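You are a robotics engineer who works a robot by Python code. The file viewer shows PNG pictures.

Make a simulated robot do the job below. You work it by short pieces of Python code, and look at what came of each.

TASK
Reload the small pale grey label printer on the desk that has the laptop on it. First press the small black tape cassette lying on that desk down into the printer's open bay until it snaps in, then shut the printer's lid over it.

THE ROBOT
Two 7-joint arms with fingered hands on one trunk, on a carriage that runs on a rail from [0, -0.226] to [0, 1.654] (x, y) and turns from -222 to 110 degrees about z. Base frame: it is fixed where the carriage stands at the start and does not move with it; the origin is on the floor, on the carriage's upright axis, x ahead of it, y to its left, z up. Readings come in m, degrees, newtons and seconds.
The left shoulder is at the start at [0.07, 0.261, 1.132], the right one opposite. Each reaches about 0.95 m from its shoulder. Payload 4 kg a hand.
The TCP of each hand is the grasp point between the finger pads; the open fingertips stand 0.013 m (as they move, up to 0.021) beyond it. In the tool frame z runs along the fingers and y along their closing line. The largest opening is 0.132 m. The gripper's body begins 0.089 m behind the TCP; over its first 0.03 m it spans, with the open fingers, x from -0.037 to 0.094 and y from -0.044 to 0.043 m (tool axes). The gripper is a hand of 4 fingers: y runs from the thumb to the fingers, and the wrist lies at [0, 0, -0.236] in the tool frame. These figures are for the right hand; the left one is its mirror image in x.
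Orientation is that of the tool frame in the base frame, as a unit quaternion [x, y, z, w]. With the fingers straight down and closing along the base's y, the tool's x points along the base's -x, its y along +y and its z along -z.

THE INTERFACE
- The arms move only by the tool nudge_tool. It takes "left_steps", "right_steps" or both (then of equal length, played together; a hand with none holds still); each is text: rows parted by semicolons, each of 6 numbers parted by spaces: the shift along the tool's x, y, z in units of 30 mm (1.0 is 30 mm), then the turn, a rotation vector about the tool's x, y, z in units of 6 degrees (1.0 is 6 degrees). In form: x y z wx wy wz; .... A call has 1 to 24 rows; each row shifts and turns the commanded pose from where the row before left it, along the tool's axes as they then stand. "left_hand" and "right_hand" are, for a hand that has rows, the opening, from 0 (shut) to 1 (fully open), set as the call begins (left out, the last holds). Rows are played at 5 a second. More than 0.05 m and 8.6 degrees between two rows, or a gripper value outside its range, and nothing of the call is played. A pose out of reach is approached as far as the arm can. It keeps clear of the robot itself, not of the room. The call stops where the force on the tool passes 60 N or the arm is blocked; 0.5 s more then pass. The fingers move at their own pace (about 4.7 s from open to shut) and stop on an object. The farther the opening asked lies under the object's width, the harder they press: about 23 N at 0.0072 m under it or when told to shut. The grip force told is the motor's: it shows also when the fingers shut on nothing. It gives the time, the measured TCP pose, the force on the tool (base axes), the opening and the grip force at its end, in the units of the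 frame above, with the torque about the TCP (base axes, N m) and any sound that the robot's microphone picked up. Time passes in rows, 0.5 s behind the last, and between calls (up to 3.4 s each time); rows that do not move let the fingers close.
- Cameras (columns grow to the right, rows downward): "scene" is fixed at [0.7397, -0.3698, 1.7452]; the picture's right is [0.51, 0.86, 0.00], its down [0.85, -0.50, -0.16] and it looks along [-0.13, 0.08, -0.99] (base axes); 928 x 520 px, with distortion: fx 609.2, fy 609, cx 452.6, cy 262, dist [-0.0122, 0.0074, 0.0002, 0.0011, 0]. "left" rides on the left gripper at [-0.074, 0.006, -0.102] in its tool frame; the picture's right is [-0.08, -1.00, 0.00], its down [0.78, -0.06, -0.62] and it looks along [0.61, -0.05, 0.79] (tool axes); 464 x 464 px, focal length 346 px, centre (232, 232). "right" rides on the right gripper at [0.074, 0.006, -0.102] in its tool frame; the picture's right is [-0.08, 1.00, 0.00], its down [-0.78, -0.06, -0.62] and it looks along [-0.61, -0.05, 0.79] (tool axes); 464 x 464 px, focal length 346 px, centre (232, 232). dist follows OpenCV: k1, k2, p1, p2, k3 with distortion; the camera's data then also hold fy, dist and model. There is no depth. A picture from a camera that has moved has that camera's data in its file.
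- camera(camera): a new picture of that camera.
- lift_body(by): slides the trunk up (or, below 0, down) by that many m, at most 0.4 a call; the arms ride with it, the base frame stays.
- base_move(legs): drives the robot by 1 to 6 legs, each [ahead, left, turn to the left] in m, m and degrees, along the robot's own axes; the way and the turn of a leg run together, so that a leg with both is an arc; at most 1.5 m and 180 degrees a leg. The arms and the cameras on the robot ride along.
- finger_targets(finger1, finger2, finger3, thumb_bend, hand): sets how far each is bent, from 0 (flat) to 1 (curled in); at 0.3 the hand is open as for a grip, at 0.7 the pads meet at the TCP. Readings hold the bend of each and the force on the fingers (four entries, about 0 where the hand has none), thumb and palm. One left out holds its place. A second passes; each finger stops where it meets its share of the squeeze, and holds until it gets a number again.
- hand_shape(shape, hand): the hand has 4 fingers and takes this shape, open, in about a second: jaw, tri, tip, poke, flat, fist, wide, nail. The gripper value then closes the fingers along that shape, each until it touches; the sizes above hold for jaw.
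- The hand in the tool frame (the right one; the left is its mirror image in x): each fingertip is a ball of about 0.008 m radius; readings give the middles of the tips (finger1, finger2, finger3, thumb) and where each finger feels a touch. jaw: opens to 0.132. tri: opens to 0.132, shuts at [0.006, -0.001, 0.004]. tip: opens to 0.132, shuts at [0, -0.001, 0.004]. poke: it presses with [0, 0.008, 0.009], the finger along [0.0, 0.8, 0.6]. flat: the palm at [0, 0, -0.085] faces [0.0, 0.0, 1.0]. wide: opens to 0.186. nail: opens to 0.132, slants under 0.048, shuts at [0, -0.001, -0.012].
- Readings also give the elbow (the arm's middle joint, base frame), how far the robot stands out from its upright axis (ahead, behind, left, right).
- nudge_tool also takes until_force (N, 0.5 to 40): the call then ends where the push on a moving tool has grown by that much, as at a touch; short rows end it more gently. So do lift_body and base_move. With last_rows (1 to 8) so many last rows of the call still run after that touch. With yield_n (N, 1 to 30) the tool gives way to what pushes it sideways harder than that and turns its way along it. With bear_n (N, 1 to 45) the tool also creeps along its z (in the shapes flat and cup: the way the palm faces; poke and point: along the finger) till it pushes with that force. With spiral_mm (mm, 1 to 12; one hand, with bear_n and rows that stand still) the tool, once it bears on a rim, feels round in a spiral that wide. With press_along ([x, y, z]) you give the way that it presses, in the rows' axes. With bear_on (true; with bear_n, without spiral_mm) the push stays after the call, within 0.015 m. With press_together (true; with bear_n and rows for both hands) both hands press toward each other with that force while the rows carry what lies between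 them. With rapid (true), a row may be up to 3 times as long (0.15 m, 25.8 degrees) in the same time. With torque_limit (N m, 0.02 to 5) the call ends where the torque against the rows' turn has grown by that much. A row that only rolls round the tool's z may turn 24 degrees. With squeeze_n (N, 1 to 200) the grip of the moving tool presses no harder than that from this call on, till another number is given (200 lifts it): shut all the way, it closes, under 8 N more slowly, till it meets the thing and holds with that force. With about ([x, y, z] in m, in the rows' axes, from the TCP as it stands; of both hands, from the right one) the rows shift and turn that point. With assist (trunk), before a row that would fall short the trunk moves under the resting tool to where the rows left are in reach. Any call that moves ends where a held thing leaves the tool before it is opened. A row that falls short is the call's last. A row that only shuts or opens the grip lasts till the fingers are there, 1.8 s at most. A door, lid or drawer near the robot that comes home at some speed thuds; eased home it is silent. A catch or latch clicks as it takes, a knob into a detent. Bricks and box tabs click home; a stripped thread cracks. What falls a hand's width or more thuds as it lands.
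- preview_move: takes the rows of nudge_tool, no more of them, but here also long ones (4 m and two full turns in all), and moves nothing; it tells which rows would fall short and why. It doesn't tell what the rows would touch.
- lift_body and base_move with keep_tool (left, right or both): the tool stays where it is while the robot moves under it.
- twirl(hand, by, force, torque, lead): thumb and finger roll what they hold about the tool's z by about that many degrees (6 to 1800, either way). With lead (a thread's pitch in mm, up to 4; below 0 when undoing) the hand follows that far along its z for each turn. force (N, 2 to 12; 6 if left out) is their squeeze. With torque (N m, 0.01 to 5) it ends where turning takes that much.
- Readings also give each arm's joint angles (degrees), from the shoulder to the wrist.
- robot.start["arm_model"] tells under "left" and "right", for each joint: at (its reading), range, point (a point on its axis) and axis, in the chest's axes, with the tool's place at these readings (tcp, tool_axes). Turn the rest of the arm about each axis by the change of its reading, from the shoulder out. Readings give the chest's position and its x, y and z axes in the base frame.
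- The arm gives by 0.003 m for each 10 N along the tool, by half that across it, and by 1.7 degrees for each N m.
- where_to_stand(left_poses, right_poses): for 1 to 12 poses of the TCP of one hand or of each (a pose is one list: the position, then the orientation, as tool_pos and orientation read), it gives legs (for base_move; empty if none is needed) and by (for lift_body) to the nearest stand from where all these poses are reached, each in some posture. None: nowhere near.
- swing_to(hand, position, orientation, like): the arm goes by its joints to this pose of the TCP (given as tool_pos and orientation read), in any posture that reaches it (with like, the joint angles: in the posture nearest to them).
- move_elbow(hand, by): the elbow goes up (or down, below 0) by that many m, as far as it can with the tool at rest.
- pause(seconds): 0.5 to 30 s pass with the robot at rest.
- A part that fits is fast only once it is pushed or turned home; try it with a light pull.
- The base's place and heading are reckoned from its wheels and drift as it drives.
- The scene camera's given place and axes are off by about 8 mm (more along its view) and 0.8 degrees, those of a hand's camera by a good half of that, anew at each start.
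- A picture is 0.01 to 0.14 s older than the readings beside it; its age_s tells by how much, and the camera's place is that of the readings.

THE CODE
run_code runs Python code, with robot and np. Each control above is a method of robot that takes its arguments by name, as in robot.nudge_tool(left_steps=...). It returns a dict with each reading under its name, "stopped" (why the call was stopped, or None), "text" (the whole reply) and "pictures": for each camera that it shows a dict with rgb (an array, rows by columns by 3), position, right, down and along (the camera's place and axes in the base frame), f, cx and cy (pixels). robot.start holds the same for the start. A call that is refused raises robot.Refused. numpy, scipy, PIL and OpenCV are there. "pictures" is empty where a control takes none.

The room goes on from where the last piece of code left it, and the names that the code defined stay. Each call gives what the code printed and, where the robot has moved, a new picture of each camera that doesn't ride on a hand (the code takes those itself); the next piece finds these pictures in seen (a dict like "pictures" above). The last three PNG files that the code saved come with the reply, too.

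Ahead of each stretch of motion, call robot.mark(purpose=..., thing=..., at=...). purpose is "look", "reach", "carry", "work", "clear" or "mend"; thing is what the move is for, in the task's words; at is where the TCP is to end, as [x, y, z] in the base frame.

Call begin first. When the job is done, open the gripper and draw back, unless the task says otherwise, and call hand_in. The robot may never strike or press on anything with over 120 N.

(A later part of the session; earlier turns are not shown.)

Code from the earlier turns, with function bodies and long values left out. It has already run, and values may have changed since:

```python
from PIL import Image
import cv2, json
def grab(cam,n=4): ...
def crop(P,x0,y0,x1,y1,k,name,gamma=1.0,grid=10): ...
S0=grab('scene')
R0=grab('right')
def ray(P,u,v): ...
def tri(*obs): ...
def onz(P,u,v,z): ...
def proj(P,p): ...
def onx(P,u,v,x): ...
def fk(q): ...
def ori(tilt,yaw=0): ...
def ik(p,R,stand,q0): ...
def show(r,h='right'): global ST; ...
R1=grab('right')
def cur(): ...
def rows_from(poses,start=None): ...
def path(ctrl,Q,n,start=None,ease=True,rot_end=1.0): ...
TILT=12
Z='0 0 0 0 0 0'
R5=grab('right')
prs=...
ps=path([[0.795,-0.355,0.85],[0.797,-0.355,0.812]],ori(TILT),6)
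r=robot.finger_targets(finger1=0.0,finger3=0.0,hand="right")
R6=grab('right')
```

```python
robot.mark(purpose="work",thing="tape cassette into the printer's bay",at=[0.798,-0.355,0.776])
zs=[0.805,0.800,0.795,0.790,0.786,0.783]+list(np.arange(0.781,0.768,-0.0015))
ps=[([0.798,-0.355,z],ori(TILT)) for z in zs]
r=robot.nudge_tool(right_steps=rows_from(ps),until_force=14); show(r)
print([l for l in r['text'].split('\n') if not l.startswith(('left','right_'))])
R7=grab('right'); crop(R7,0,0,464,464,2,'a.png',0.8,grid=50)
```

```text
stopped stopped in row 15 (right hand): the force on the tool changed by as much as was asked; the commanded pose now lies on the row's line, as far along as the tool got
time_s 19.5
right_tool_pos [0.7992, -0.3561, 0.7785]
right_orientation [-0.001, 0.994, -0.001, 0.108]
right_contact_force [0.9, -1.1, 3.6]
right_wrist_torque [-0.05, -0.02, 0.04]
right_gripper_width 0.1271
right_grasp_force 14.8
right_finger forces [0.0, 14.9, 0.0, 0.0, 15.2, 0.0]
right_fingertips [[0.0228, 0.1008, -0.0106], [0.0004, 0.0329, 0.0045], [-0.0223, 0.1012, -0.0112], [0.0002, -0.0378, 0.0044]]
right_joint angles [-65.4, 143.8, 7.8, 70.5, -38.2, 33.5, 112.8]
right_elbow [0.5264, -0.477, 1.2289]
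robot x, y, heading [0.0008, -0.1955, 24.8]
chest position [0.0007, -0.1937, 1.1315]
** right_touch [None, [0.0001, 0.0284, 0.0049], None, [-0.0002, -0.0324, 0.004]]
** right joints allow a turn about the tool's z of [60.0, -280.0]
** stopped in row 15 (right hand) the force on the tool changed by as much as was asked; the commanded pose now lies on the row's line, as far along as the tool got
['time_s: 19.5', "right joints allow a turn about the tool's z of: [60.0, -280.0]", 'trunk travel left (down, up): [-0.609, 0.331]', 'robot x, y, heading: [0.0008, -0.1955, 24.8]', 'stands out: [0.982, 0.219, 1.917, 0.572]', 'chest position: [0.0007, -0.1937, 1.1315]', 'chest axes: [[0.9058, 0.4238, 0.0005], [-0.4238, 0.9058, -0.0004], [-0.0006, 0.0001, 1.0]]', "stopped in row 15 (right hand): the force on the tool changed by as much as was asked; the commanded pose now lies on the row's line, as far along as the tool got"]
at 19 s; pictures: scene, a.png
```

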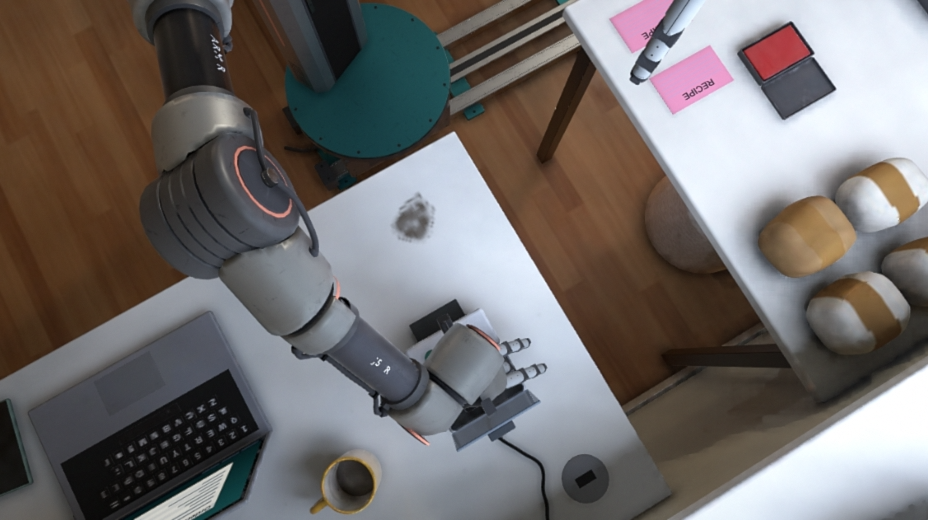

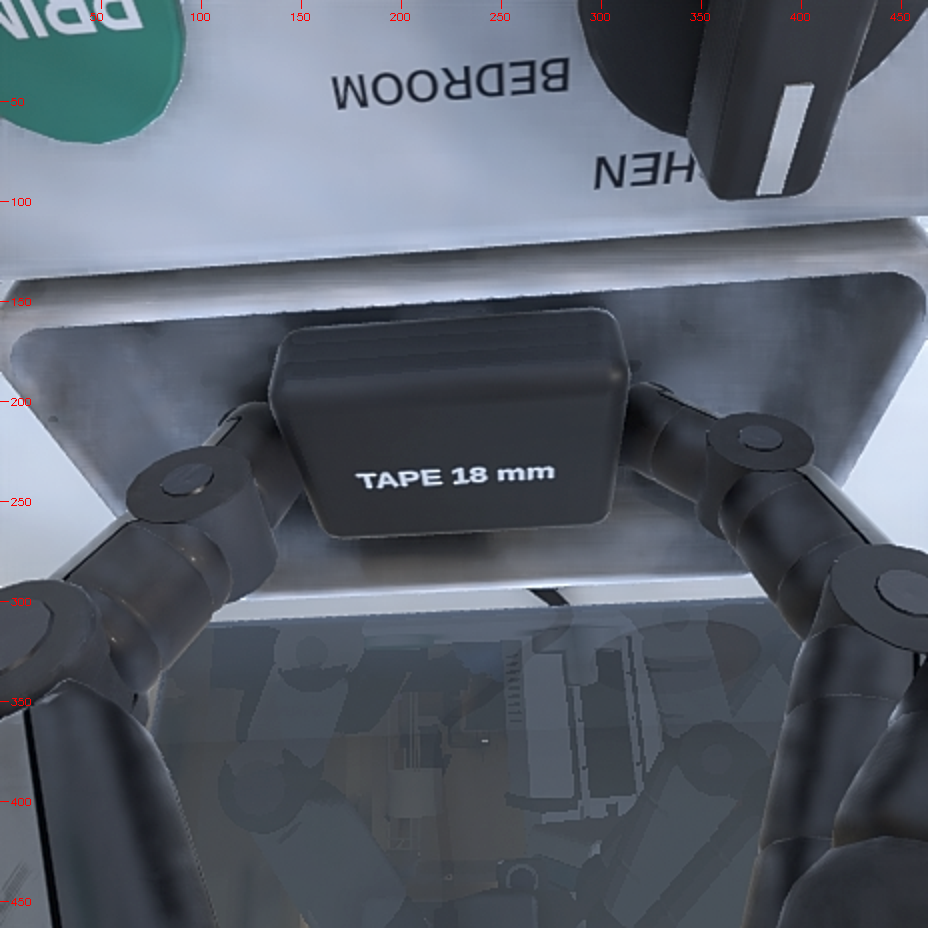

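```python
def extra(r): print([l for l in r['text'].split('\n') if not l.startswith(('left','right_','trunk','robot x','stands','chest','time_s','right joints'))])
robot.mark(purpose="work",thing="tape cassette into the printer's bay",at=[0.799,-0.356,0.776])
p,R=cur(); dn=[float(x) for x in R.inv().apply([0,0,-1])]
r=robot.nudge_tool(right_steps='; '.join([Z]*6),bear_n=21,press_along=dn,squeeze_n=22); show(r); extra(r)
R8=grab('right'); crop(R8,0,0,464,464,2,'a.png',0.8,grid=50)
```

```text
stopped None
time_s 20.8
right_tool_pos [0.7991, -0.3541, 0.7788]
right_orientation [-0.001, 0.994, -0.001, 0.109]
right_contact_force [1.1, -1.2, 20.7]
right_wrist_torque [-0.24, 0.01, 0.0]
right_gripper_width 0.1296
right_grasp_force 20.2
right_finger forces [0.0, 18.3, 0.1, 0.0, 21.3, 0.0]
right_fingertips [[0.0227, 0.1037, -0.013], [0.0001, 0.0331, 0.0042], [-0.0233, 0.1024, -0.0132], [-0.0002, -0.0382, 0.0029]]
right_joint angles [-66.1, 143.9, 8.0, 69.9, -37.9, 33.5, 112.5]
right_elbow [0.5303, -0.4726, 1.2257]
robot x, y, heading [0.0008, -0.1955, 24.8]
chest position [-0.0017, -0.1944, 1.132]
** left_mean force [-0.19, 0.05, -0.11]
** right_mean force [0.94, -0.92, 16.09]
** right_touch [None, [0.0013, 0.0292, 0.0055], None, [0.0009, -0.0359, 0.0058]]
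** right joints allow a turn about the tool's z of [60.0, -280.0]
[]
at 21 s; pictures: scene, a.png
```

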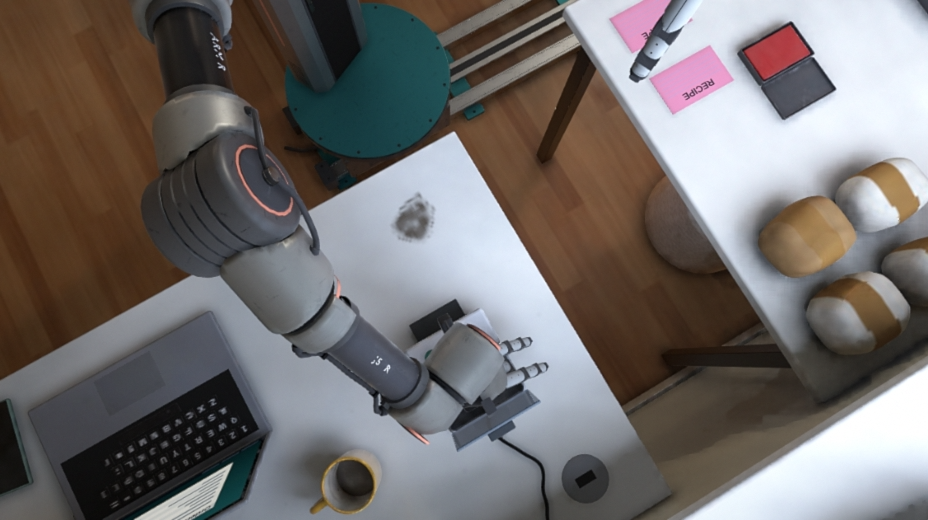

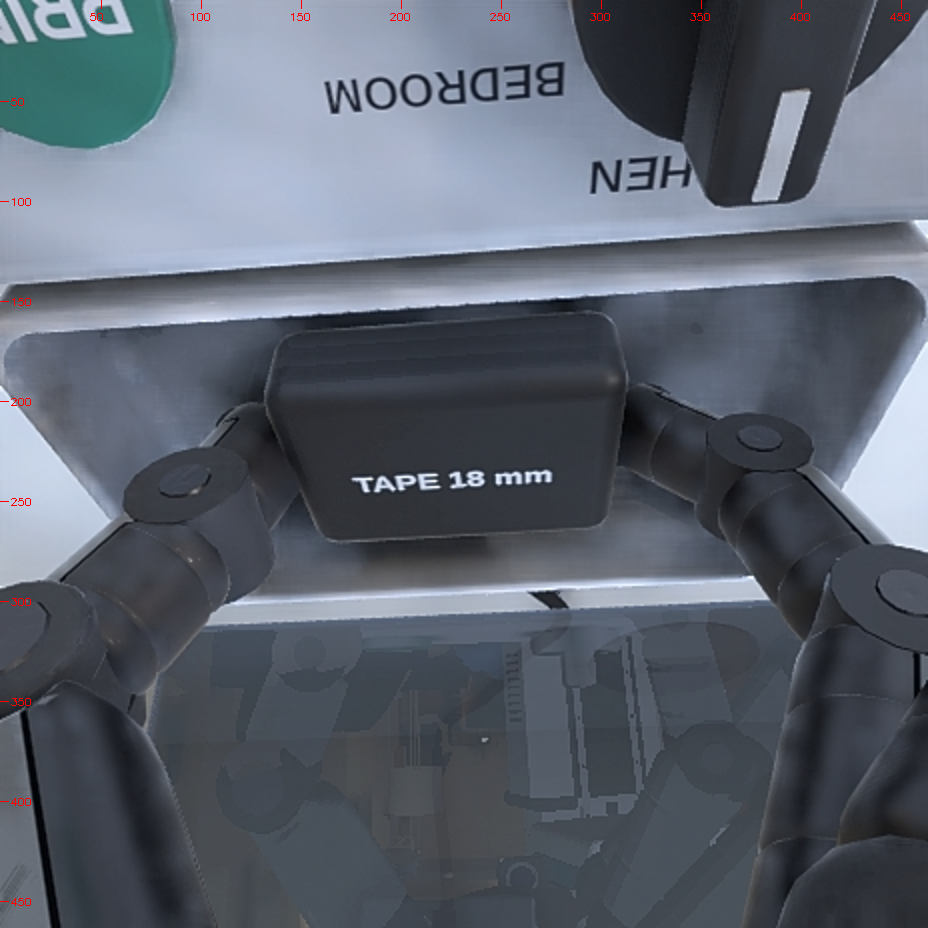

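```python
c=robot.camera(camera="right"); print(c['text'])
Image.fromarray(c['pictures']['right']['rgb']).resize((928,928),Image.BICUBIC).save('a.png'); print(c['pictures']['right']['position'],R8['position'],R7['position'])
```

```text
taken
[ 0.7059 -0.3494  0.8627] [ 0.7059 -0.3494  0.8627] [ 0.7067 -0.3506  0.8639]
at 21 s; pictures: a.png
```

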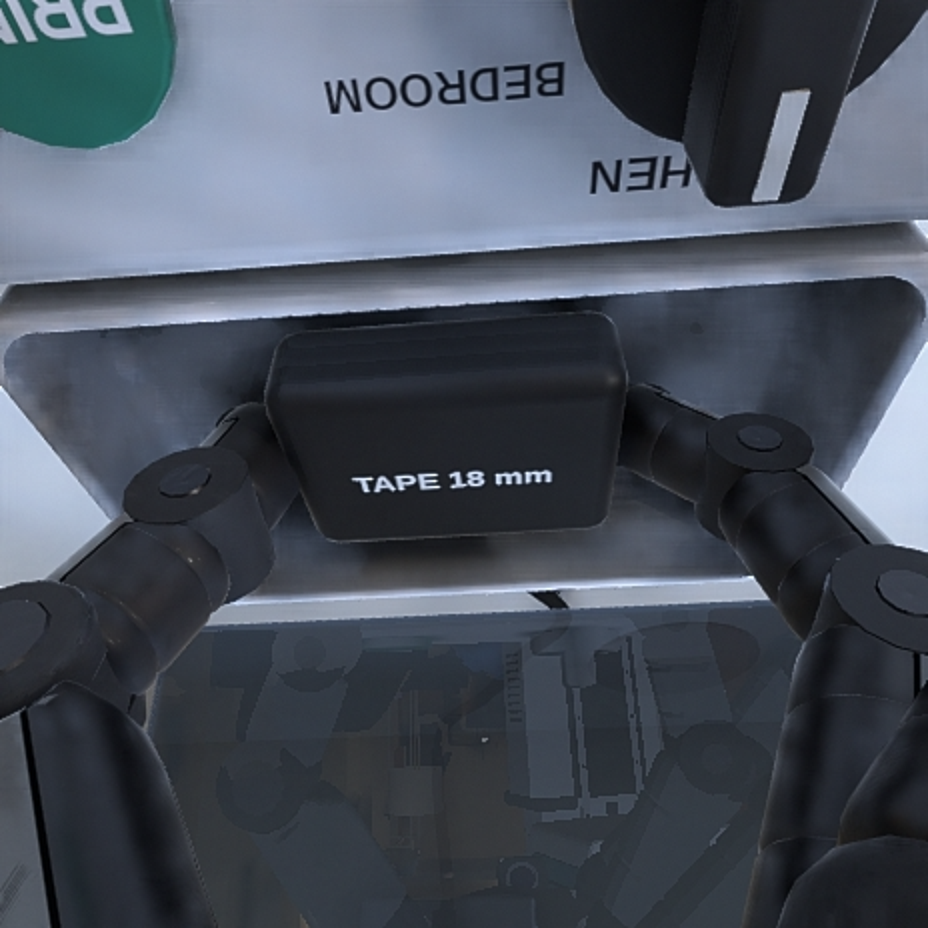

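```python
def rel(ds,still=0):
    p,R=cur(); out=[]
    for d in ds: p=p+np.array(d); out.append((p,R))
    return '; '.join([rows_from(out)]+[Z]*still)
robot.mark(purpose="work",thing="tape cassette, light pull to check it holds",at=[0.799,-0.355,0.781])
r=robot.nudge_tool(right_steps=rel([[0,0,0.0025]]*3)); show(r); extra(r)
if r['right_contact_force'][2]>-2 and r['right_tool_pos'][2]<0.782:
    r=robot.nudge_tool(right_steps=rel([[0,0,0.0006]]*6,2),until_force=3.5); show(r); extra(r)
R9=grab('right'); crop(R9,0,0,464,464,2,'a.png',0.8,grid=50)
```

```text
stopped None
time_s 21.7
right_tool_pos [0.7993, -0.3545, 0.7791]
right_orientation [-0.001, 0.994, 0.0, 0.107]
right_contact_force [1.0, 0.9, 8.2]
right_wrist_torque [-0.08, -0.03, 0.0]
right_gripper_width 0.1299
right_grasp_force 15.0
right_finger forces [0.0, 15.4, 0.0, 0.0, 14.8, 0.1]
right_fingertips [[0.0227, 0.1037, -0.013], [0.0001, 0.0331, 0.0042], [-0.0233, 0.1024, -0.0132], [-0.0002, -0.0382, 0.0029]]
right_joint angles [-65.6, 143.8, 7.9, 70.3, -37.8, 33.7, 112.4]
right_elbow [0.5264, -0.4739, 1.2281]
robot x, y, heading [0.0008, -0.1955, 24.8]
chest position [0.0002, -0.1947, 1.1304]
** right_touch [None, [0.0007, 0.0276, 0.0034], None, [0.0004, -0.0317, 0.003]]
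** right joints allow a turn about the tool's z of [60.0, -280.0]
[]
stopped None
time_s 23.4
right_tool_pos [0.7979, -0.3565, 0.7806]
right_orientation [-0.001, 0.995, -0.001, 0.105]
right_contact_force [1.4, 0.8, 2.2]
right_wrist_torque [-0.05, -0.03, 0.0]
right_gripper_width 0.1298
right_grasp_force 14.5
right_finger forces [0.1, 14.3, 0.0, 0.0, 14.5, 0.0]
right_fingertips [[0.0227, 0.1037, -0.013], [0.0, 0.0329, 0.005], [-0.0233, 0.1024, -0.0132], [-0.0002, -0.0382, 0.0029]]
right_joint angles [-65.4, 143.7, 7.8, 70.5, -37.8, 33.8, 112.4]
right_elbow [0.5255, -0.4753, 1.23]
robot x, y, heading [0.0008, -0.1955, 24.8]
chest position [0.0007, -0.1949, 1.1306]
** left_mean force [-0.13, 0.15, 0.23]
** right_mean force [0.67, -0.05, 3.11]
** right_touch [None, [0.0002, 0.0281, 0.005], None, [0.0, -0.0318, 0.0032]]
** right joints allow a turn about the tool's z of [60.0, -280.0]
[]
at 23 s; pictures: scene, a.png
```

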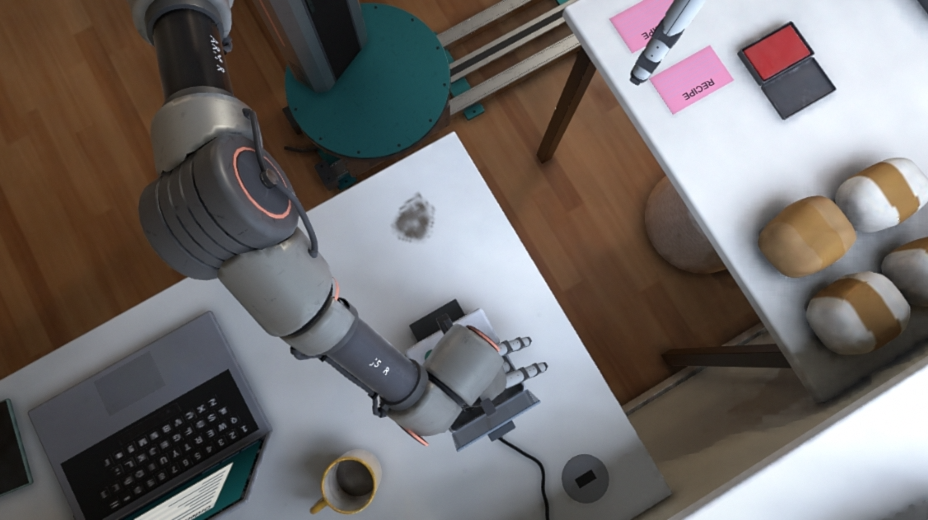

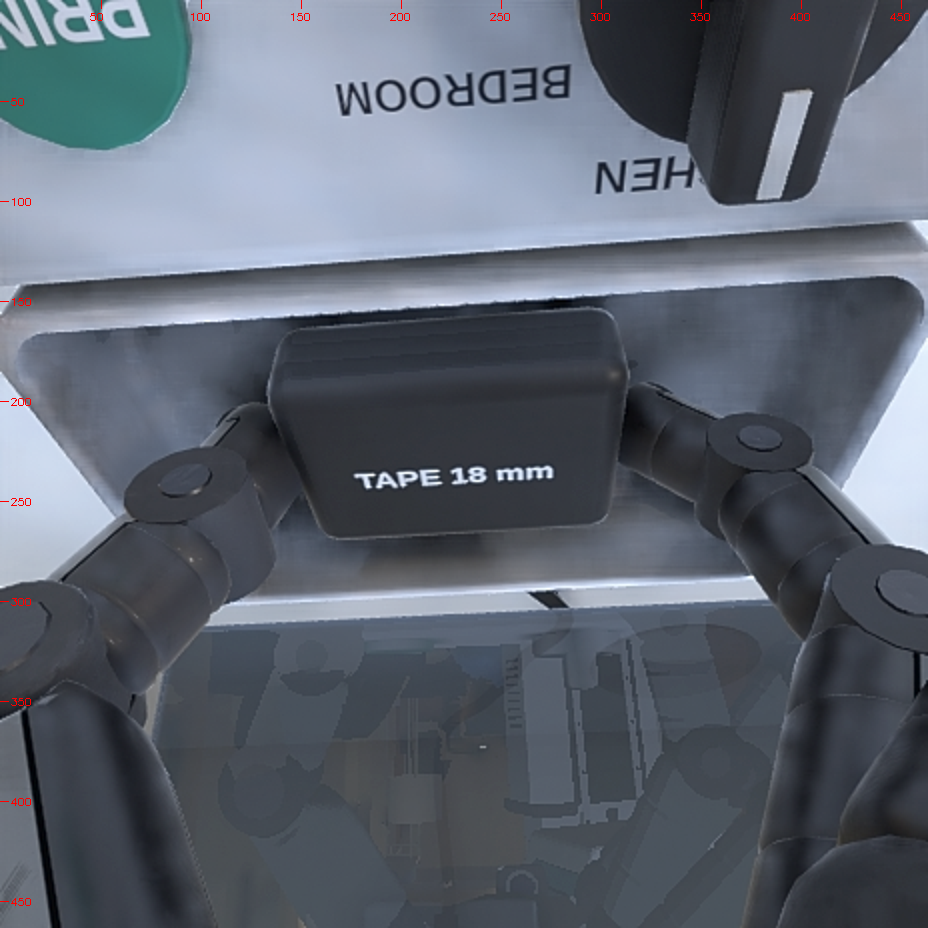

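```python
r=robot.nudge_tool(right_steps=rel([[0,0,0.001]]*4,4)); show(r); extra(r)
R10=grab('right'); crop(R10,0,0,464,464,2,'a.png',0.8,grid=50)
def shift(A,B,box):
    x0,y0,x1,y1=box; a=cv2.cvtColor(A['rgb'],cv2.COLOR_RGB2GRAY); b=cv2.cvtColor(B['rgb'],cv2.COLOR_RGB2GRAY)
    k=4; a=cv2.resize(a,None,fx=k,fy=k,interpolation=cv2.INTER_CUBIC); b=cv2.resize(b,None,fx=k,fy=k,interpolation=cv2.INTER_CUBIC)
    m=cv2.matchTemplate(b,a[y0*k:y1*k,x0*k:x1*k],cv2.TM_CCOEFF_NORMED); _,s,_,l=cv2.minMaxLoc(m); return (l[0]/k-x0,l[1]/k-y0,round(s,2))
for n,B in [('R6',R6),('R8',R8),('R9',R9),('R10',R10)]: print(n,'cass',shift(R7,B,(172,225,282,250)),'panel',shift(R7,B,(160,25,288,58)))
```

```text
stopped None
time_s 25.1
right_tool_pos [0.799, -0.3557, 0.7824]
right_orientation [-0.001, 0.995, 0.0, 0.105]
right_contact_force [-0.1, 0.5, 0.0]
right_wrist_torque [-0.01, 0.01, 0.0]
right_gripper_width 0.1298
right_grasp_force 14.1
right_finger forces [0.0, 14.3, 0.1, 0.1, 14.1, 0.0]
right_fingertips [[0.0227, 0.1037, -0.013], [0.0, 0.0329, 0.005], [-0.0233, 0.1024, -0.0132], [-0.0002, -0.0382, 0.0029]]
right_joint angles [-64.9, 143.6, 7.7, 70.8, -37.8, 34.0, 112.4]
right_elbow [0.5232, -0.4754, 1.2302]
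robot x, y, heading [0.0008, -0.1955, 24.8]
chest position [0.0007, -0.1949, 1.1316]
** left_mean force [0.3, -0.3, 0.02]
** right_mean force [-0.16, -0.11, -0.32]
** right_touch [None, [-0.0002, 0.0279, 0.0052], None, [-0.0001, -0.0312, 0.0029]]
** right joints allow a turn about the tool's z of [60.0, -290.0]
[]
R6 cass (0.75, -1.75, 0.97) panel (-137.5, 70.75, 0.42)
R8 cass (-1.5, 2.0, 0.99) panel (-3.0, 2.25, 0.97)
R9 cass (-0.5, 0.0, 0.99) panel (1.5, 3.25, 0.96)
R10 cass (-0.5, -0.5, 0.97) panel (2.75, -1.25, 0.72)
at 25 s; pictures: scene, a.png
```

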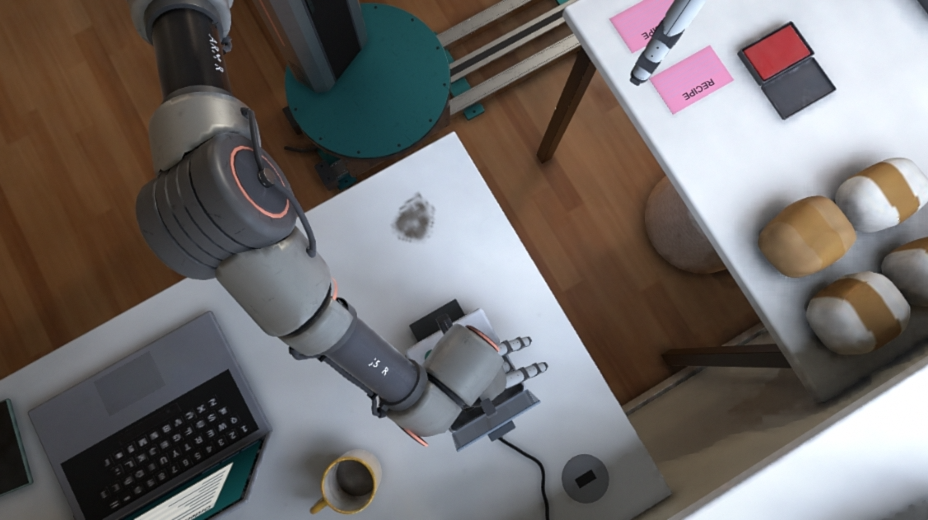

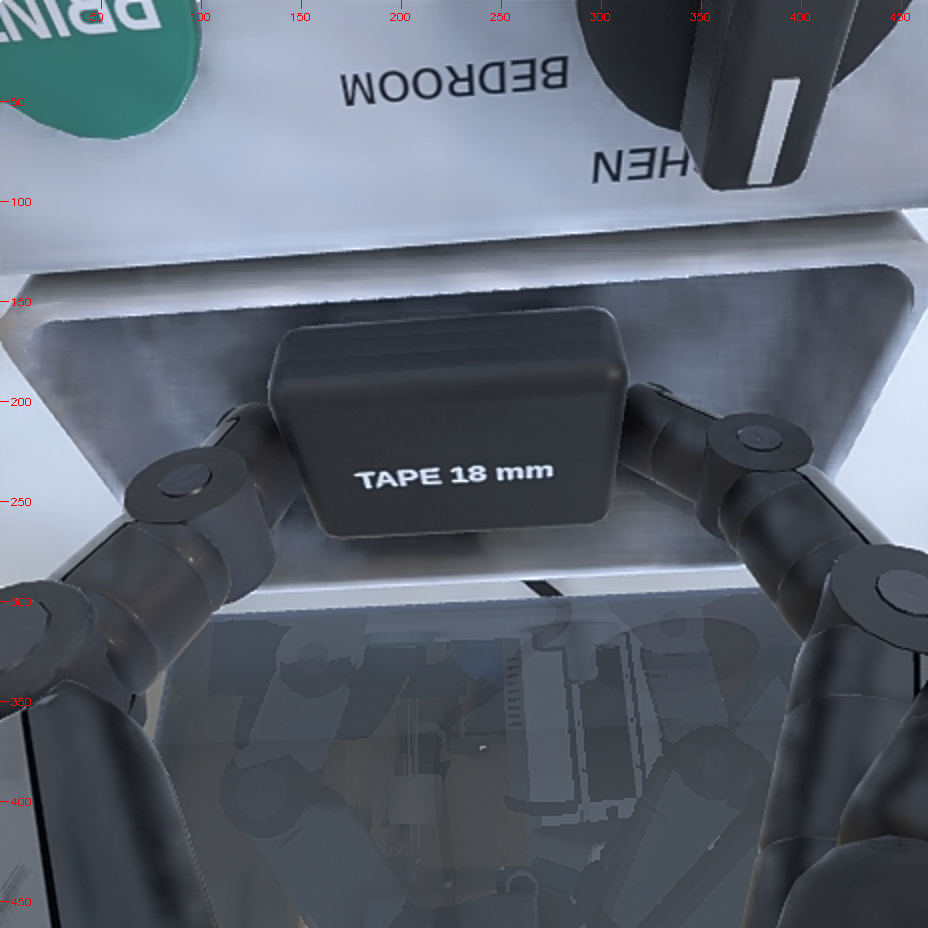

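```python
crop(R7,100,120,360,330,4,'a.png',0.6,grid=20)
for P,n in ((R7,'R7'),):
  for z in (0.784,0.787):
    print(n,z)
    for k,p in {'front in L':(60,161.5),'front in M':(230,149.5),'front in R':(420,136),'back in L':(130,294),'back in R':(350,282),'back out L':(130,299.5),'back out R':(350,287.5),'left in':(12,193),'right in':(459,168),'left out':(40,232),'right out':(440,212),
       'c far L':(175,268.5),'c far R':(290,261.5),'c near L':(150,194),'c near R':(300,185),'c left':(137,205),'c left2':(156,258),'c right':(314,195),'c right2':(305,250),'text':(227.5,237.5)}.items(): print('  ',k,onz(P,*p,z))
for P in (R7,R8,R9,R10): print(P['position'],P['along'])
```

```text
R7 0.784
   front in L [ 0.7669 -0.4038  0.784 ]
   front in M [ 0.7668 -0.3546  0.784 ]
   front in R [ 0.7666 -0.3024  0.784 ]
   back in L [ 0.8436 -0.4067  0.784 ]
   back in R [ 0.8425 -0.3071  0.784 ]
   back out L [ 0.8487 -0.4082  0.784 ]
   back out R [ 0.8474 -0.3062  0.784 ]
   left in [ 0.7778 -0.4244  0.784 ]
   right in [ 0.7792 -0.2867  0.784 ]
   left out [ 0.7971 -0.4253  0.784 ]
   right out [ 0.7988 -0.2849  0.784 ]
   c far L [ 0.8247 -0.3819  0.784 ]
   c far R [ 0.824  -0.3346  0.784 ]
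   c near L [ 0.7819 -0.3813  0.784 ]
   c near R [ 0.7821 -0.3338  0.784 ]
   c left [ 0.7865 -0.3869  0.784 ]
   c left2 [ 0.8167 -0.3879  0.784 ]
   c right [ 0.7868 -0.329   0.784 ]
   c right2 [ 0.8167 -0.3292  0.784 ]
   text [ 0.8062 -0.3586  0.784 ]
R7 0.787
   front in L [ 0.7647 -0.4018  0.787 ]
   front in M [ 0.7645 -0.3544  0.787 ]
   front in R [ 0.7644 -0.3042  0.787 ]
   back in L [ 0.8385 -0.4046  0.787 ]
   back in R [ 0.8374 -0.3088  0.787 ]
   back out L [ 0.8434 -0.4061  0.787 ]
   back out R [ 0.8421 -0.3079  0.787 ]
   left in [ 0.7751 -0.4217  0.787 ]
   right in [ 0.7765 -0.2891  0.787 ]
   left out [ 0.7937 -0.4225  0.787 ]
   right out [ 0.7953 -0.2873  0.787 ]
   c far L [ 0.8203 -0.3808  0.787 ]
   c far R [ 0.8196 -0.3352  0.787 ]
   c near L [ 0.7791 -0.3802  0.787 ]
   c near R [ 0.7792 -0.3344  0.787 ]
   c left [ 0.7835 -0.3855  0.787 ]
   c left2 [ 0.8125 -0.3865  0.787 ]
   c right [ 0.7838 -0.3298  0.787 ]
   c right2 [ 0.8125 -0.33    0.787 ]
   text [ 0.8025 -0.3583  0.787 ]
[ 0.7067 -0.3506  0.8639] [ 0.7693 -0.0485 -0.6371]
[ 0.7059 -0.3494  0.8627] [ 0.7718 -0.0493 -0.634 ]
[ 0.7047 -0.3496  0.8632] [ 0.7654 -0.0479 -0.6418]
[ 0.7044 -0.349   0.8676] [ 0.765  -0.0455 -0.6425]
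at 25 s; pictures: a.png
```

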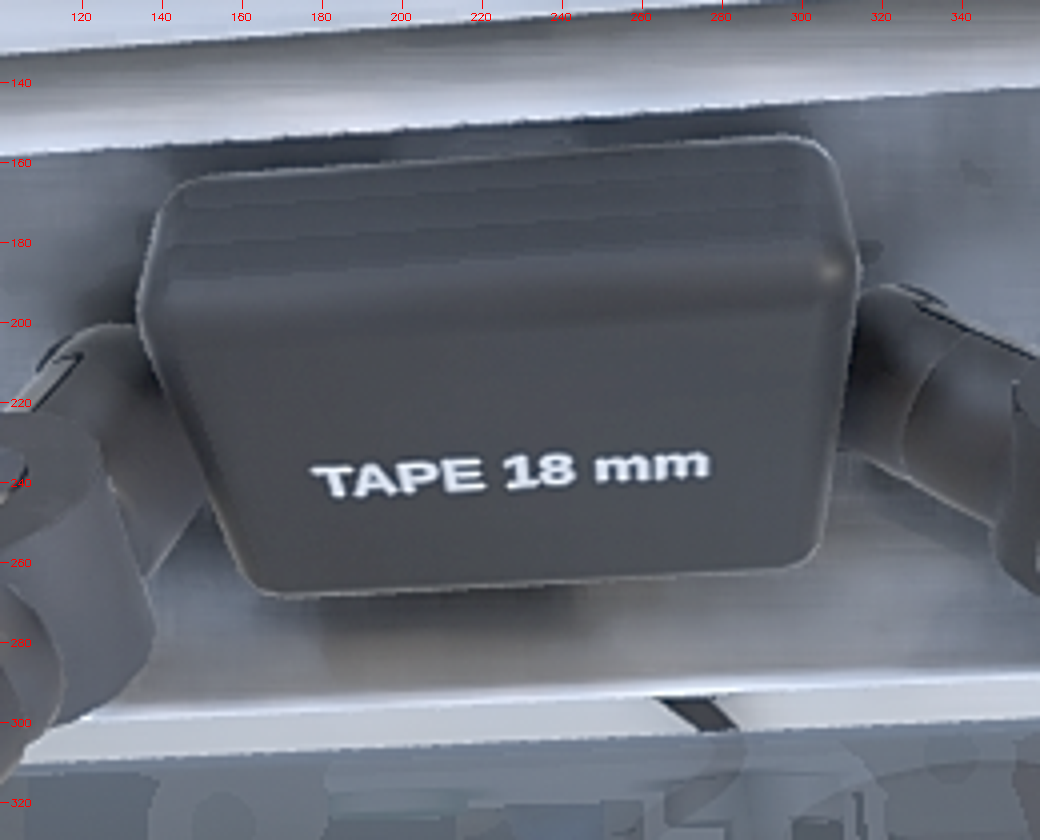

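```python
robot.mark(purpose="work",thing="tape cassette, lift clear to press it home again",at=[0.797,-0.3535,0.802])
r=robot.nudge_tool(right_steps=rel([[0,0,0.0015]]*3+[[-0.0004,0.0005,0.004]]*4),until_force=3.5); show(r); extra(r)
R11=grab('right'); crop(R11,0,0,464,464,2,'a.png',0.8,grid=50)
```

```text
stopped None
time_s 27.0
right_tool_pos [0.7968, -0.3548, 0.8032]
right_orientation [-0.001, 0.995, 0.0, 0.105]
right_contact_force [-0.3, 0.4, 0.3]
right_wrist_torque [0.01, 0.0, -0.01]
right_gripper_width 0.1298
right_grasp_force 14.1
right_finger forces [0.0, 14.3, 0.0, 0.0, 14.3, 0.1]
right_fingertips [[0.0227, 0.1037, -0.013], [0.0, 0.0329, 0.005], [-0.0233, 0.1024, -0.0132], [-0.0002, -0.0382, 0.0029]]
right_joint angles [-62.1, 142.8, 8.6, 72.1, -40.7, 36.3, 114.3]
right_elbow [0.522, -0.485, 1.2429]
robot x, y, heading [0.0008, -0.1955, 24.8]
chest position [0.0008, -0.1948, 1.1313]
** right_touch [None, [-0.0008, 0.0285, 0.0048], None, [0.0007, -0.0314, 0.0033]]
** right joints allow a turn about the tool's z of [60.0, -290.0]
[]
at 27 s; pictures: scene, a.png
```

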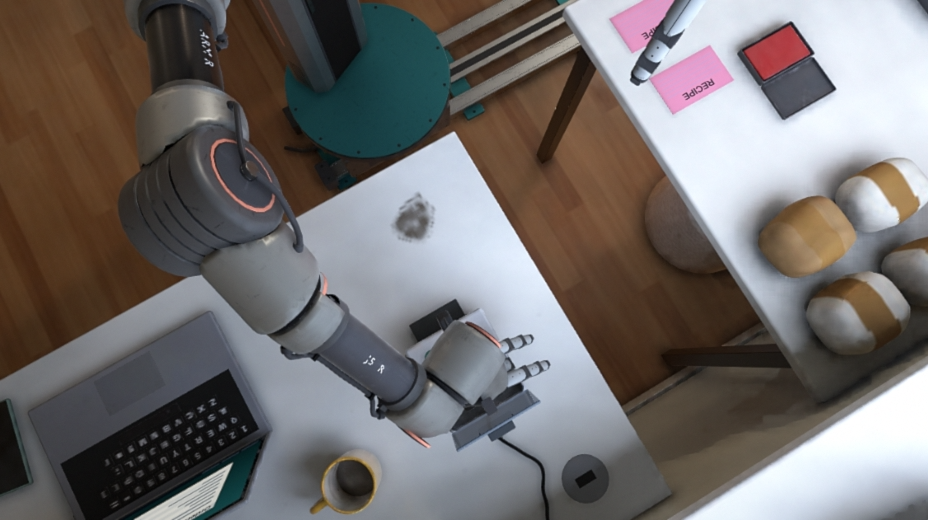

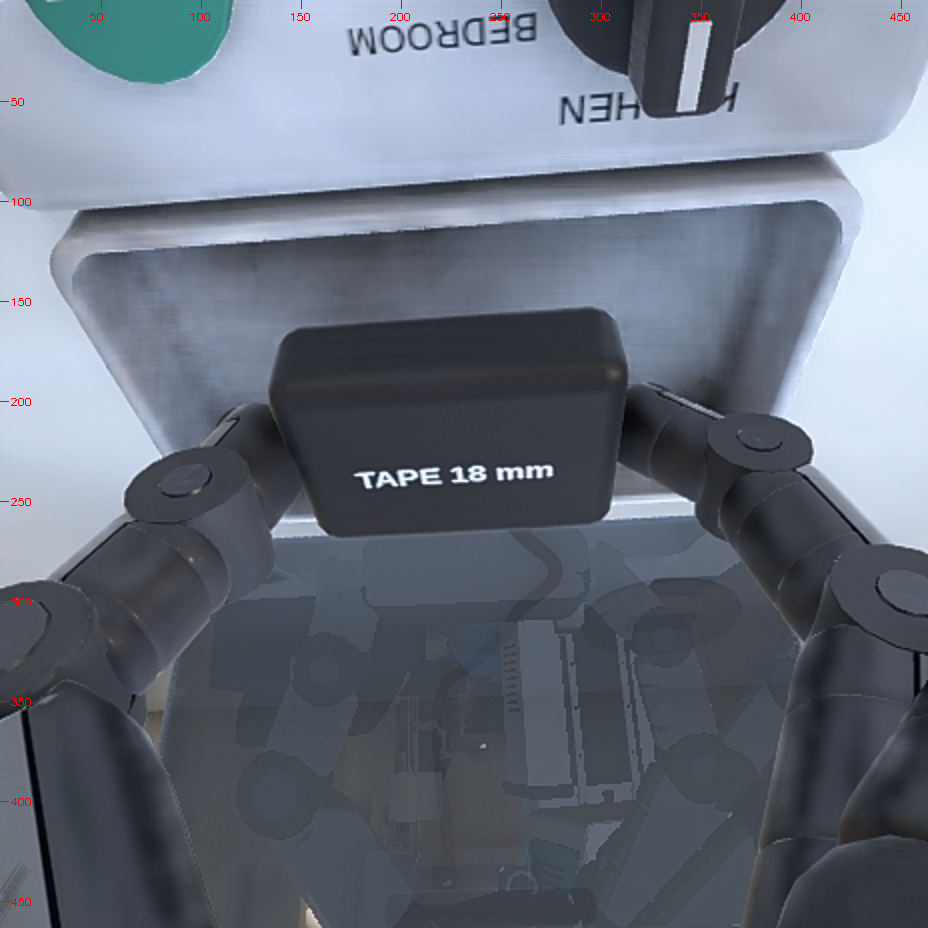

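```python
robot.mark(purpose="work",thing="tape cassette into the printer's bay",at=[0.7968,-0.3532,0.780])
zs=[0.798,0.793,0.788,0.784]+list(np.arange(0.782,0.772,-0.0015))
ps=[([0.7966,-0.3528,z],ori(TILT)) for z in zs]
r=robot.nudge_tool(right_steps=rows_from(ps),until_force=5); show(r); extra(r)
R12=grab('right'); crop(R12,0,0,464,464,2,'a.png',0.8,grid=50)
print('cass',shift(R7,R12,(172,225,282,250)),'panel',shift(R7,R12,(160,25,288,58)),R12['position'])
```

```text
stopped stopped in row 10 (right hand): the force on the tool changed by as much as was asked; the commanded pose now lies on the row's line, as far along as the tool got
time_s 29.5
right_tool_pos [0.7956, -0.3526, 0.7808]
right_orientation [-0.001, 0.995, 0.0, 0.105]
right_contact_force [0.8, -0.7, 0.8]
right_wrist_torque [-0.04, -0.01, 0.0]
right_gripper_width 0.1299
right_grasp_force 14.1
right_finger forces [0.0, 13.7, 0.0, 0.1, 14.6, 0.1]
right_fingertips [[0.0227, 0.1037, -0.013], [0.0, 0.0329, 0.005], [-0.0233, 0.1024, -0.0132], [-0.0002, -0.0382, 0.0029]]
right_joint angles [-65.3, 143.3, 9.1, 70.8, -39.9, 34.4, 114.1]
right_elbow [0.5282, -0.4777, 1.2276]
robot x, y, heading [0.0008, -0.1955, 24.8]
chest position [0.0004, -0.1949, 1.1312]
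** right_touch [None, [-0.0001, 0.0281, 0.0054], None, [-0.0005, -0.0315, 0.0032]]
** right joints allow a turn about the tool's z of [60.0, -290.0]
** stopped in row 10 (right hand) the force on the tool changed by as much as was asked; the commanded pose now lies on the row's line, as far along as the tool got
["stopped in row 10 (right hand): the force on the tool changed by as much as was asked; the commanded pose now lies on the row's line, as far along as the tool got"]
cass (-0.75, -0.25, 0.99) panel (-13.75, 4.25, 0.76) [ 0.7034 -0.3463  0.8645]
at 29 s; pictures: scene, a.png
```

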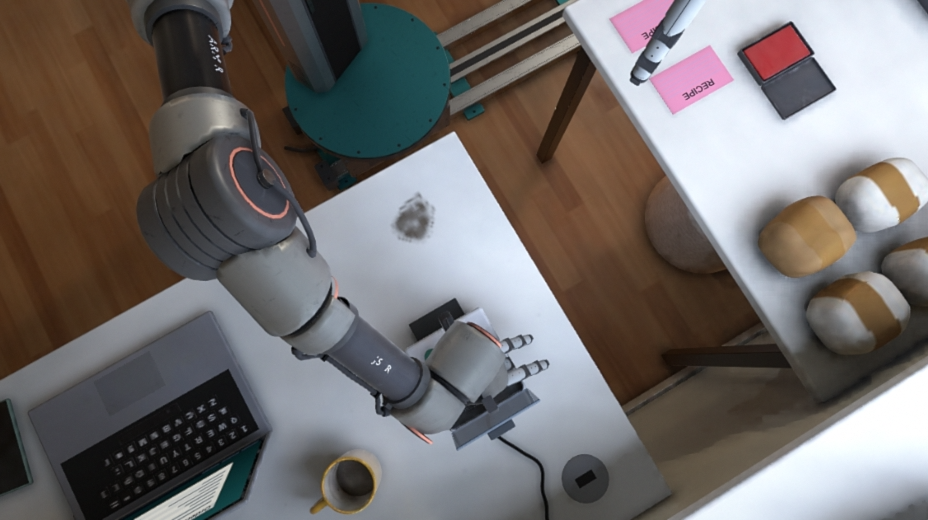

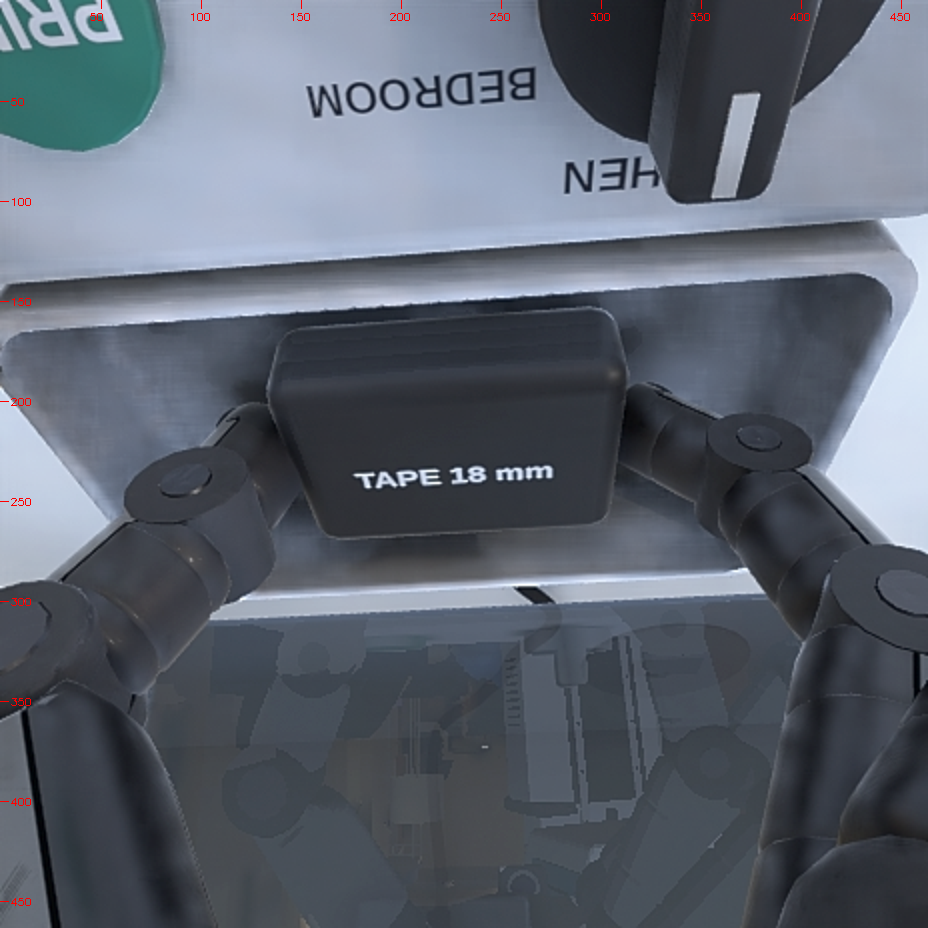

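```python
S1=grab('scene')
print('lid tab',shift(S0,S1,(480,420,525,445)),'lid corner',shift(S0,S1,(450,435,475,455)),'mug',shift(S0,S1,(310,450,385,515)),'stain',shift(S0,S1,(385,190,440,245)),'tray',shift(S0,S1,(400,295,445,318)))
P=R12
for k,p in {'front in M':(230,150),'back in R':(350,280),'left out':(40,244),'right out':(440,189)}.items(): print('  ',k,onz(P,*p,0.787))
for k,p in {'c far L':(175,268.5),'c far R':(290,261.5),'c near L':(150,194),'c near R':(300,185),'c left':(136.3,205),'c right':(313.3,195)}.items(): print('  ',k,onz(P,*p,0.7845))
def topview(P,z,x0=0.74,x1=0.86,y0=-0.44,y1=-0.27,res=0.0002):
    xs=np.arange(x0,x1,res); ys=np.arange(y0,y1,res); X,Y=np.meshgrid(xs,ys,indexing='ij')
    q=np.stack([X,Y,np.full_like(X,z)],-1)-P['position']; w=q@P['along']
    u=P['cx']+P['f']*(q@P['right'])/w; v=P['cy']+P['f']*(q@P['down'])/w
    im=cv2.remap((255*(P['rgb']/255.)**.7).astype(np.uint8),u.astype(np.float32),v.astype(np.float32),cv2.INTER_CUBIC)
    for x in np.arange(x0,x1,0.01): cv2.putText(im,'-%.2f'%x,(0,int((x-x0)/res)+4),0,.4,(255,0,0),1)
    for y in np.arange(y0,y1,0.01): cv2.putText(im,'|%.2f'%y,(int((y-y0)/res)-2,12),0,.35,(255,0,0),1)
    return im
Image.fromarray(topview(R12,0.7865)).save('a.png')
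```

```text
lid tab (-0.5, -1.0, 0.99) lid corner (-0.25, -1.25, 1.0) mug (0.0, 0.0, 1.0) stain (-0.25, 0.25, 0.99) tray (-12.75, 6.25, 1.0)
   front in M [ 0.7611 -0.35    0.787 ]
   back in R [ 0.8319 -0.3048  0.787 ]
   left out [ 0.7961 -0.4212  0.787 ]
   right out [ 0.7812 -0.2867  0.787 ]
   c far L [ 0.8198 -0.3773  0.7845]
   c far R [ 0.8194 -0.3303  0.7845]
   c near L [ 0.7776 -0.3767  0.7845]
   c near R [ 0.778  -0.3294  0.7845]
   c left [ 0.7821 -0.3824  0.7845]
   c right [ 0.7827 -0.3248  0.7845]
at 29 s; pictures: a.png
```

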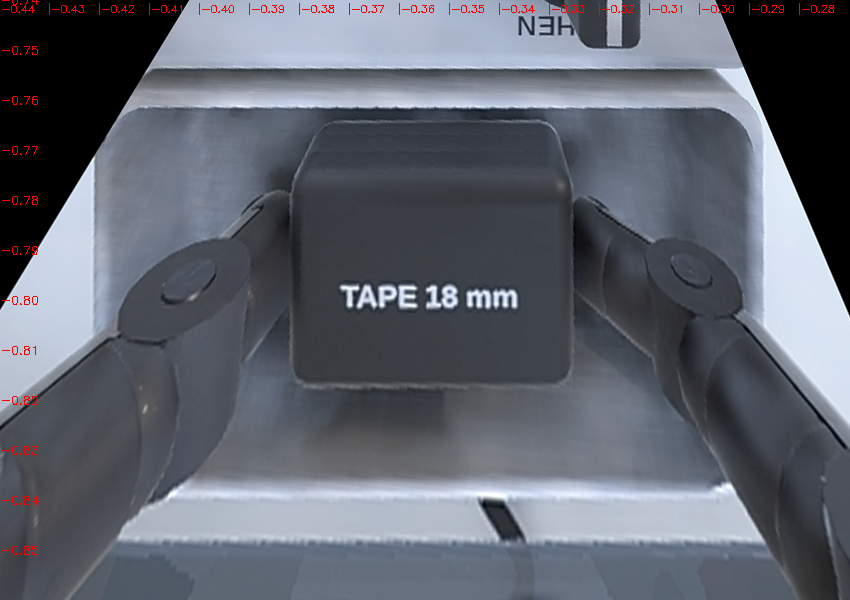

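```python
robot.mark(purpose="work",thing="tape cassette into the printer's bay",at=[0.7956,-0.3526,0.778])
p,R=cur(); dn=[float(x) for x in R.inv().apply([0,0,-1])]
r=robot.nudge_tool(right_steps='; '.join([Z]*7),bear_n=18,press_along=dn); show(r); extra(r)
R13=grab('right'); crop(R13,0,0,464,464,2,'a.png',0.8,grid=50)
print('cass',shift(R12,R13,(172,225,282,250)),'panel',shift(R12,R13,(150,28,270,62)),R13['position'])
```

```text
stopped None
time_s 31.0
right_tool_pos [0.7951, -0.3522, 0.7786]
right_orientation [0.0, 0.994, -0.002, 0.108]
right_contact_force [-0.1, -1.4, 17.7]
right_wrist_torque [-0.21, 0.0, 0.02]
right_gripper_width 0.13
right_grasp_force 17.8
right_finger forces [0.1, 15.4, 0.0, 0.0, 19.1, 0.0]
right_fingertips [[0.0227, 0.1037, -0.013], [-0.0003, 0.0335, 0.004], [-0.0233, 0.1024, -0.0132], [-0.0002, -0.0382, 0.0029]]
right_joint angles [-65.8, 143.6, 9.0, 70.5, -39.9, 33.8, 114.2]
right_elbow [0.5266, -0.4731, 1.2277]
robot x, y, heading [0.0008, -0.1955, 24.8]
chest position [-0.0026, -0.1942, 1.1319]
** left_mean force [0.0, 0.1, -0.06]
** right_mean force [0.27, -2.19, 12.97]
** right_touch [None, [-0.0001, 0.0279, 0.0058], None, [0.0012, -0.0343, 0.0034]]
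** right joints allow a turn about the tool's z of [60.0, -280.0]
** heard snap
['heard: snap']
cass (-1.0, 3.0, 0.98) panel (-0.5, 6.0, 0.86) [ 0.7025 -0.3466  0.8628]
at 31 s; pictures: scene, a.png
```

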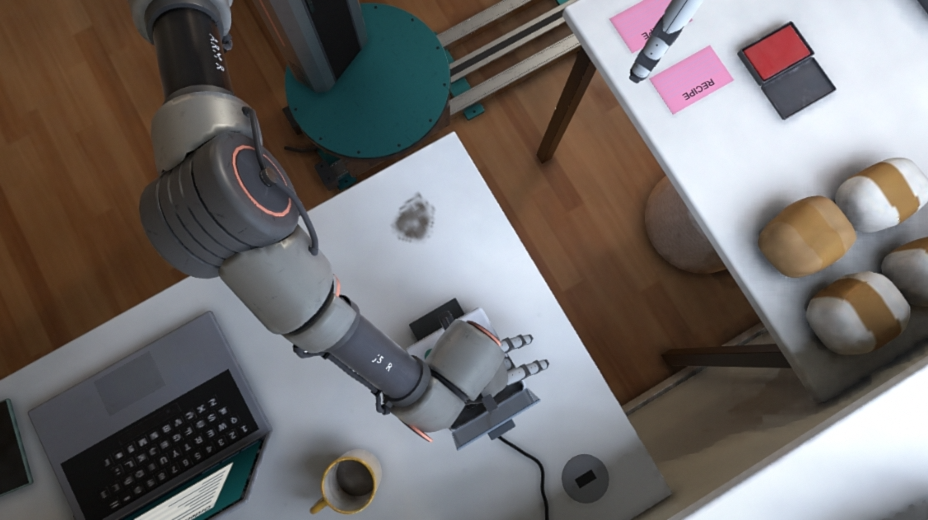

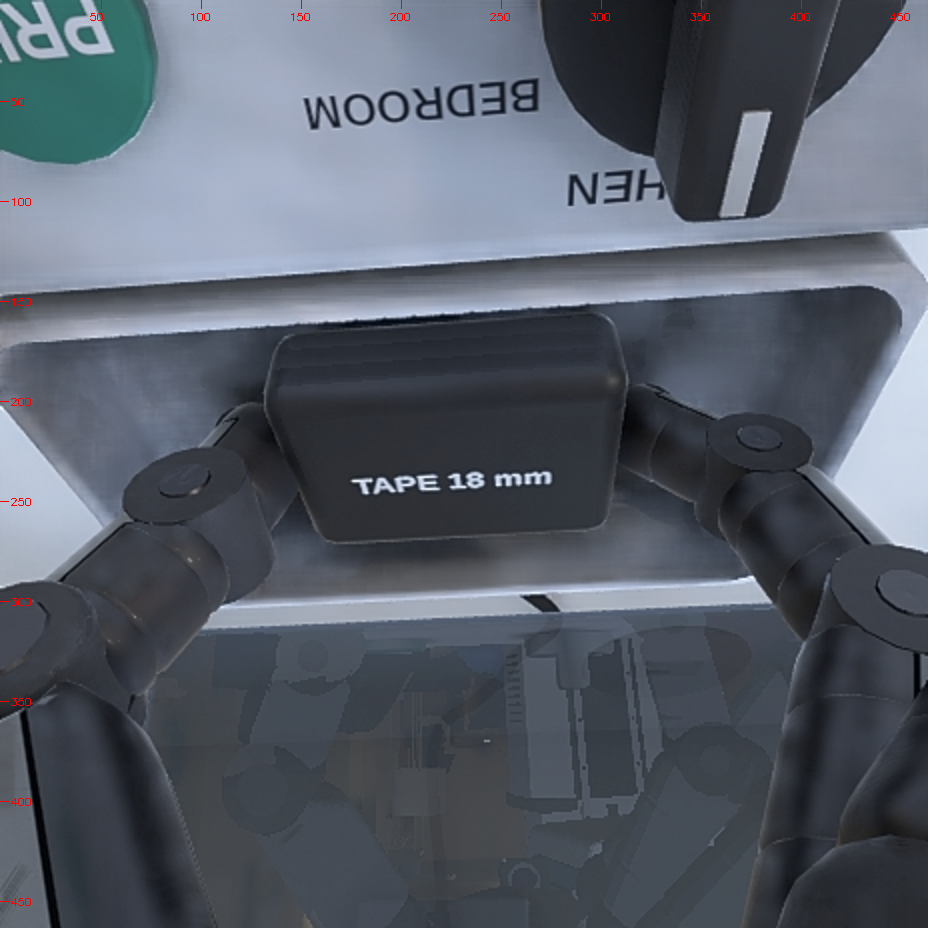

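```python
robot.mark(purpose="work",thing="tape cassette, light pull to check it holds",at=[0.7955,-0.3526,0.781])
r=robot.nudge_tool(right_steps=rel([[0,0,0.004]]*2+[[0,0,0.0025],[0,0,0.0012],[0,0,0.001]],3)); show(r); extra(r)
R14=grab('right'); crop(R14,0,0,464,464,2,'a.png',0.8,grid=50)
print('cass',shift(R12,R14,(172,225,282,250)),'panel',shift(R12,R14,(150,28,270,62)),R14['position'])
```

```text
stopped None
time_s 32.7
right_tool_pos [0.7962, -0.3524, 0.7798]
right_orientation [-0.001, 0.995, 0.001, 0.104]
right_contact_force [-0.1, -0.4, -4.3]
right_wrist_torque [0.02, -0.01, 0.0]
right_gripper_width 0.1294
right_grasp_force 13.2
right_finger forces [0.0, 13.7, 0.0, 0.0, 13.6, 0.0]
right_fingertips [[0.0227, 0.1037, -0.013], [-0.0004, 0.0338, 0.0044], [-0.0233, 0.1024, -0.0132], [-0.0002, -0.0382, 0.0029]]
right_joint angles [-65.2, 143.3, 8.9, 70.9, -39.6, 34.4, 113.8]
right_elbow [0.5259, -0.4799, 1.23]
robot x, y, heading [0.0008, -0.1955, 24.8]
chest position [0.0012, -0.194, 1.1319]
** left_mean force [0.01, -0.03, -0.14]
** right_mean force [-0.5, 0.23, -3.92]
** right_touch [None, [-0.0001, 0.0281, 0.005], None, [0.0007, -0.0316, 0.0031]]
** right joints allow a turn about the tool's z of [60.0, -290.0]
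[]
cass (0.5, -1.0, 0.99) panel (2.75, 0.5, 0.98) [ 0.7039 -0.3465  0.8651]
at 33 s; pictures: scene, a.png
```

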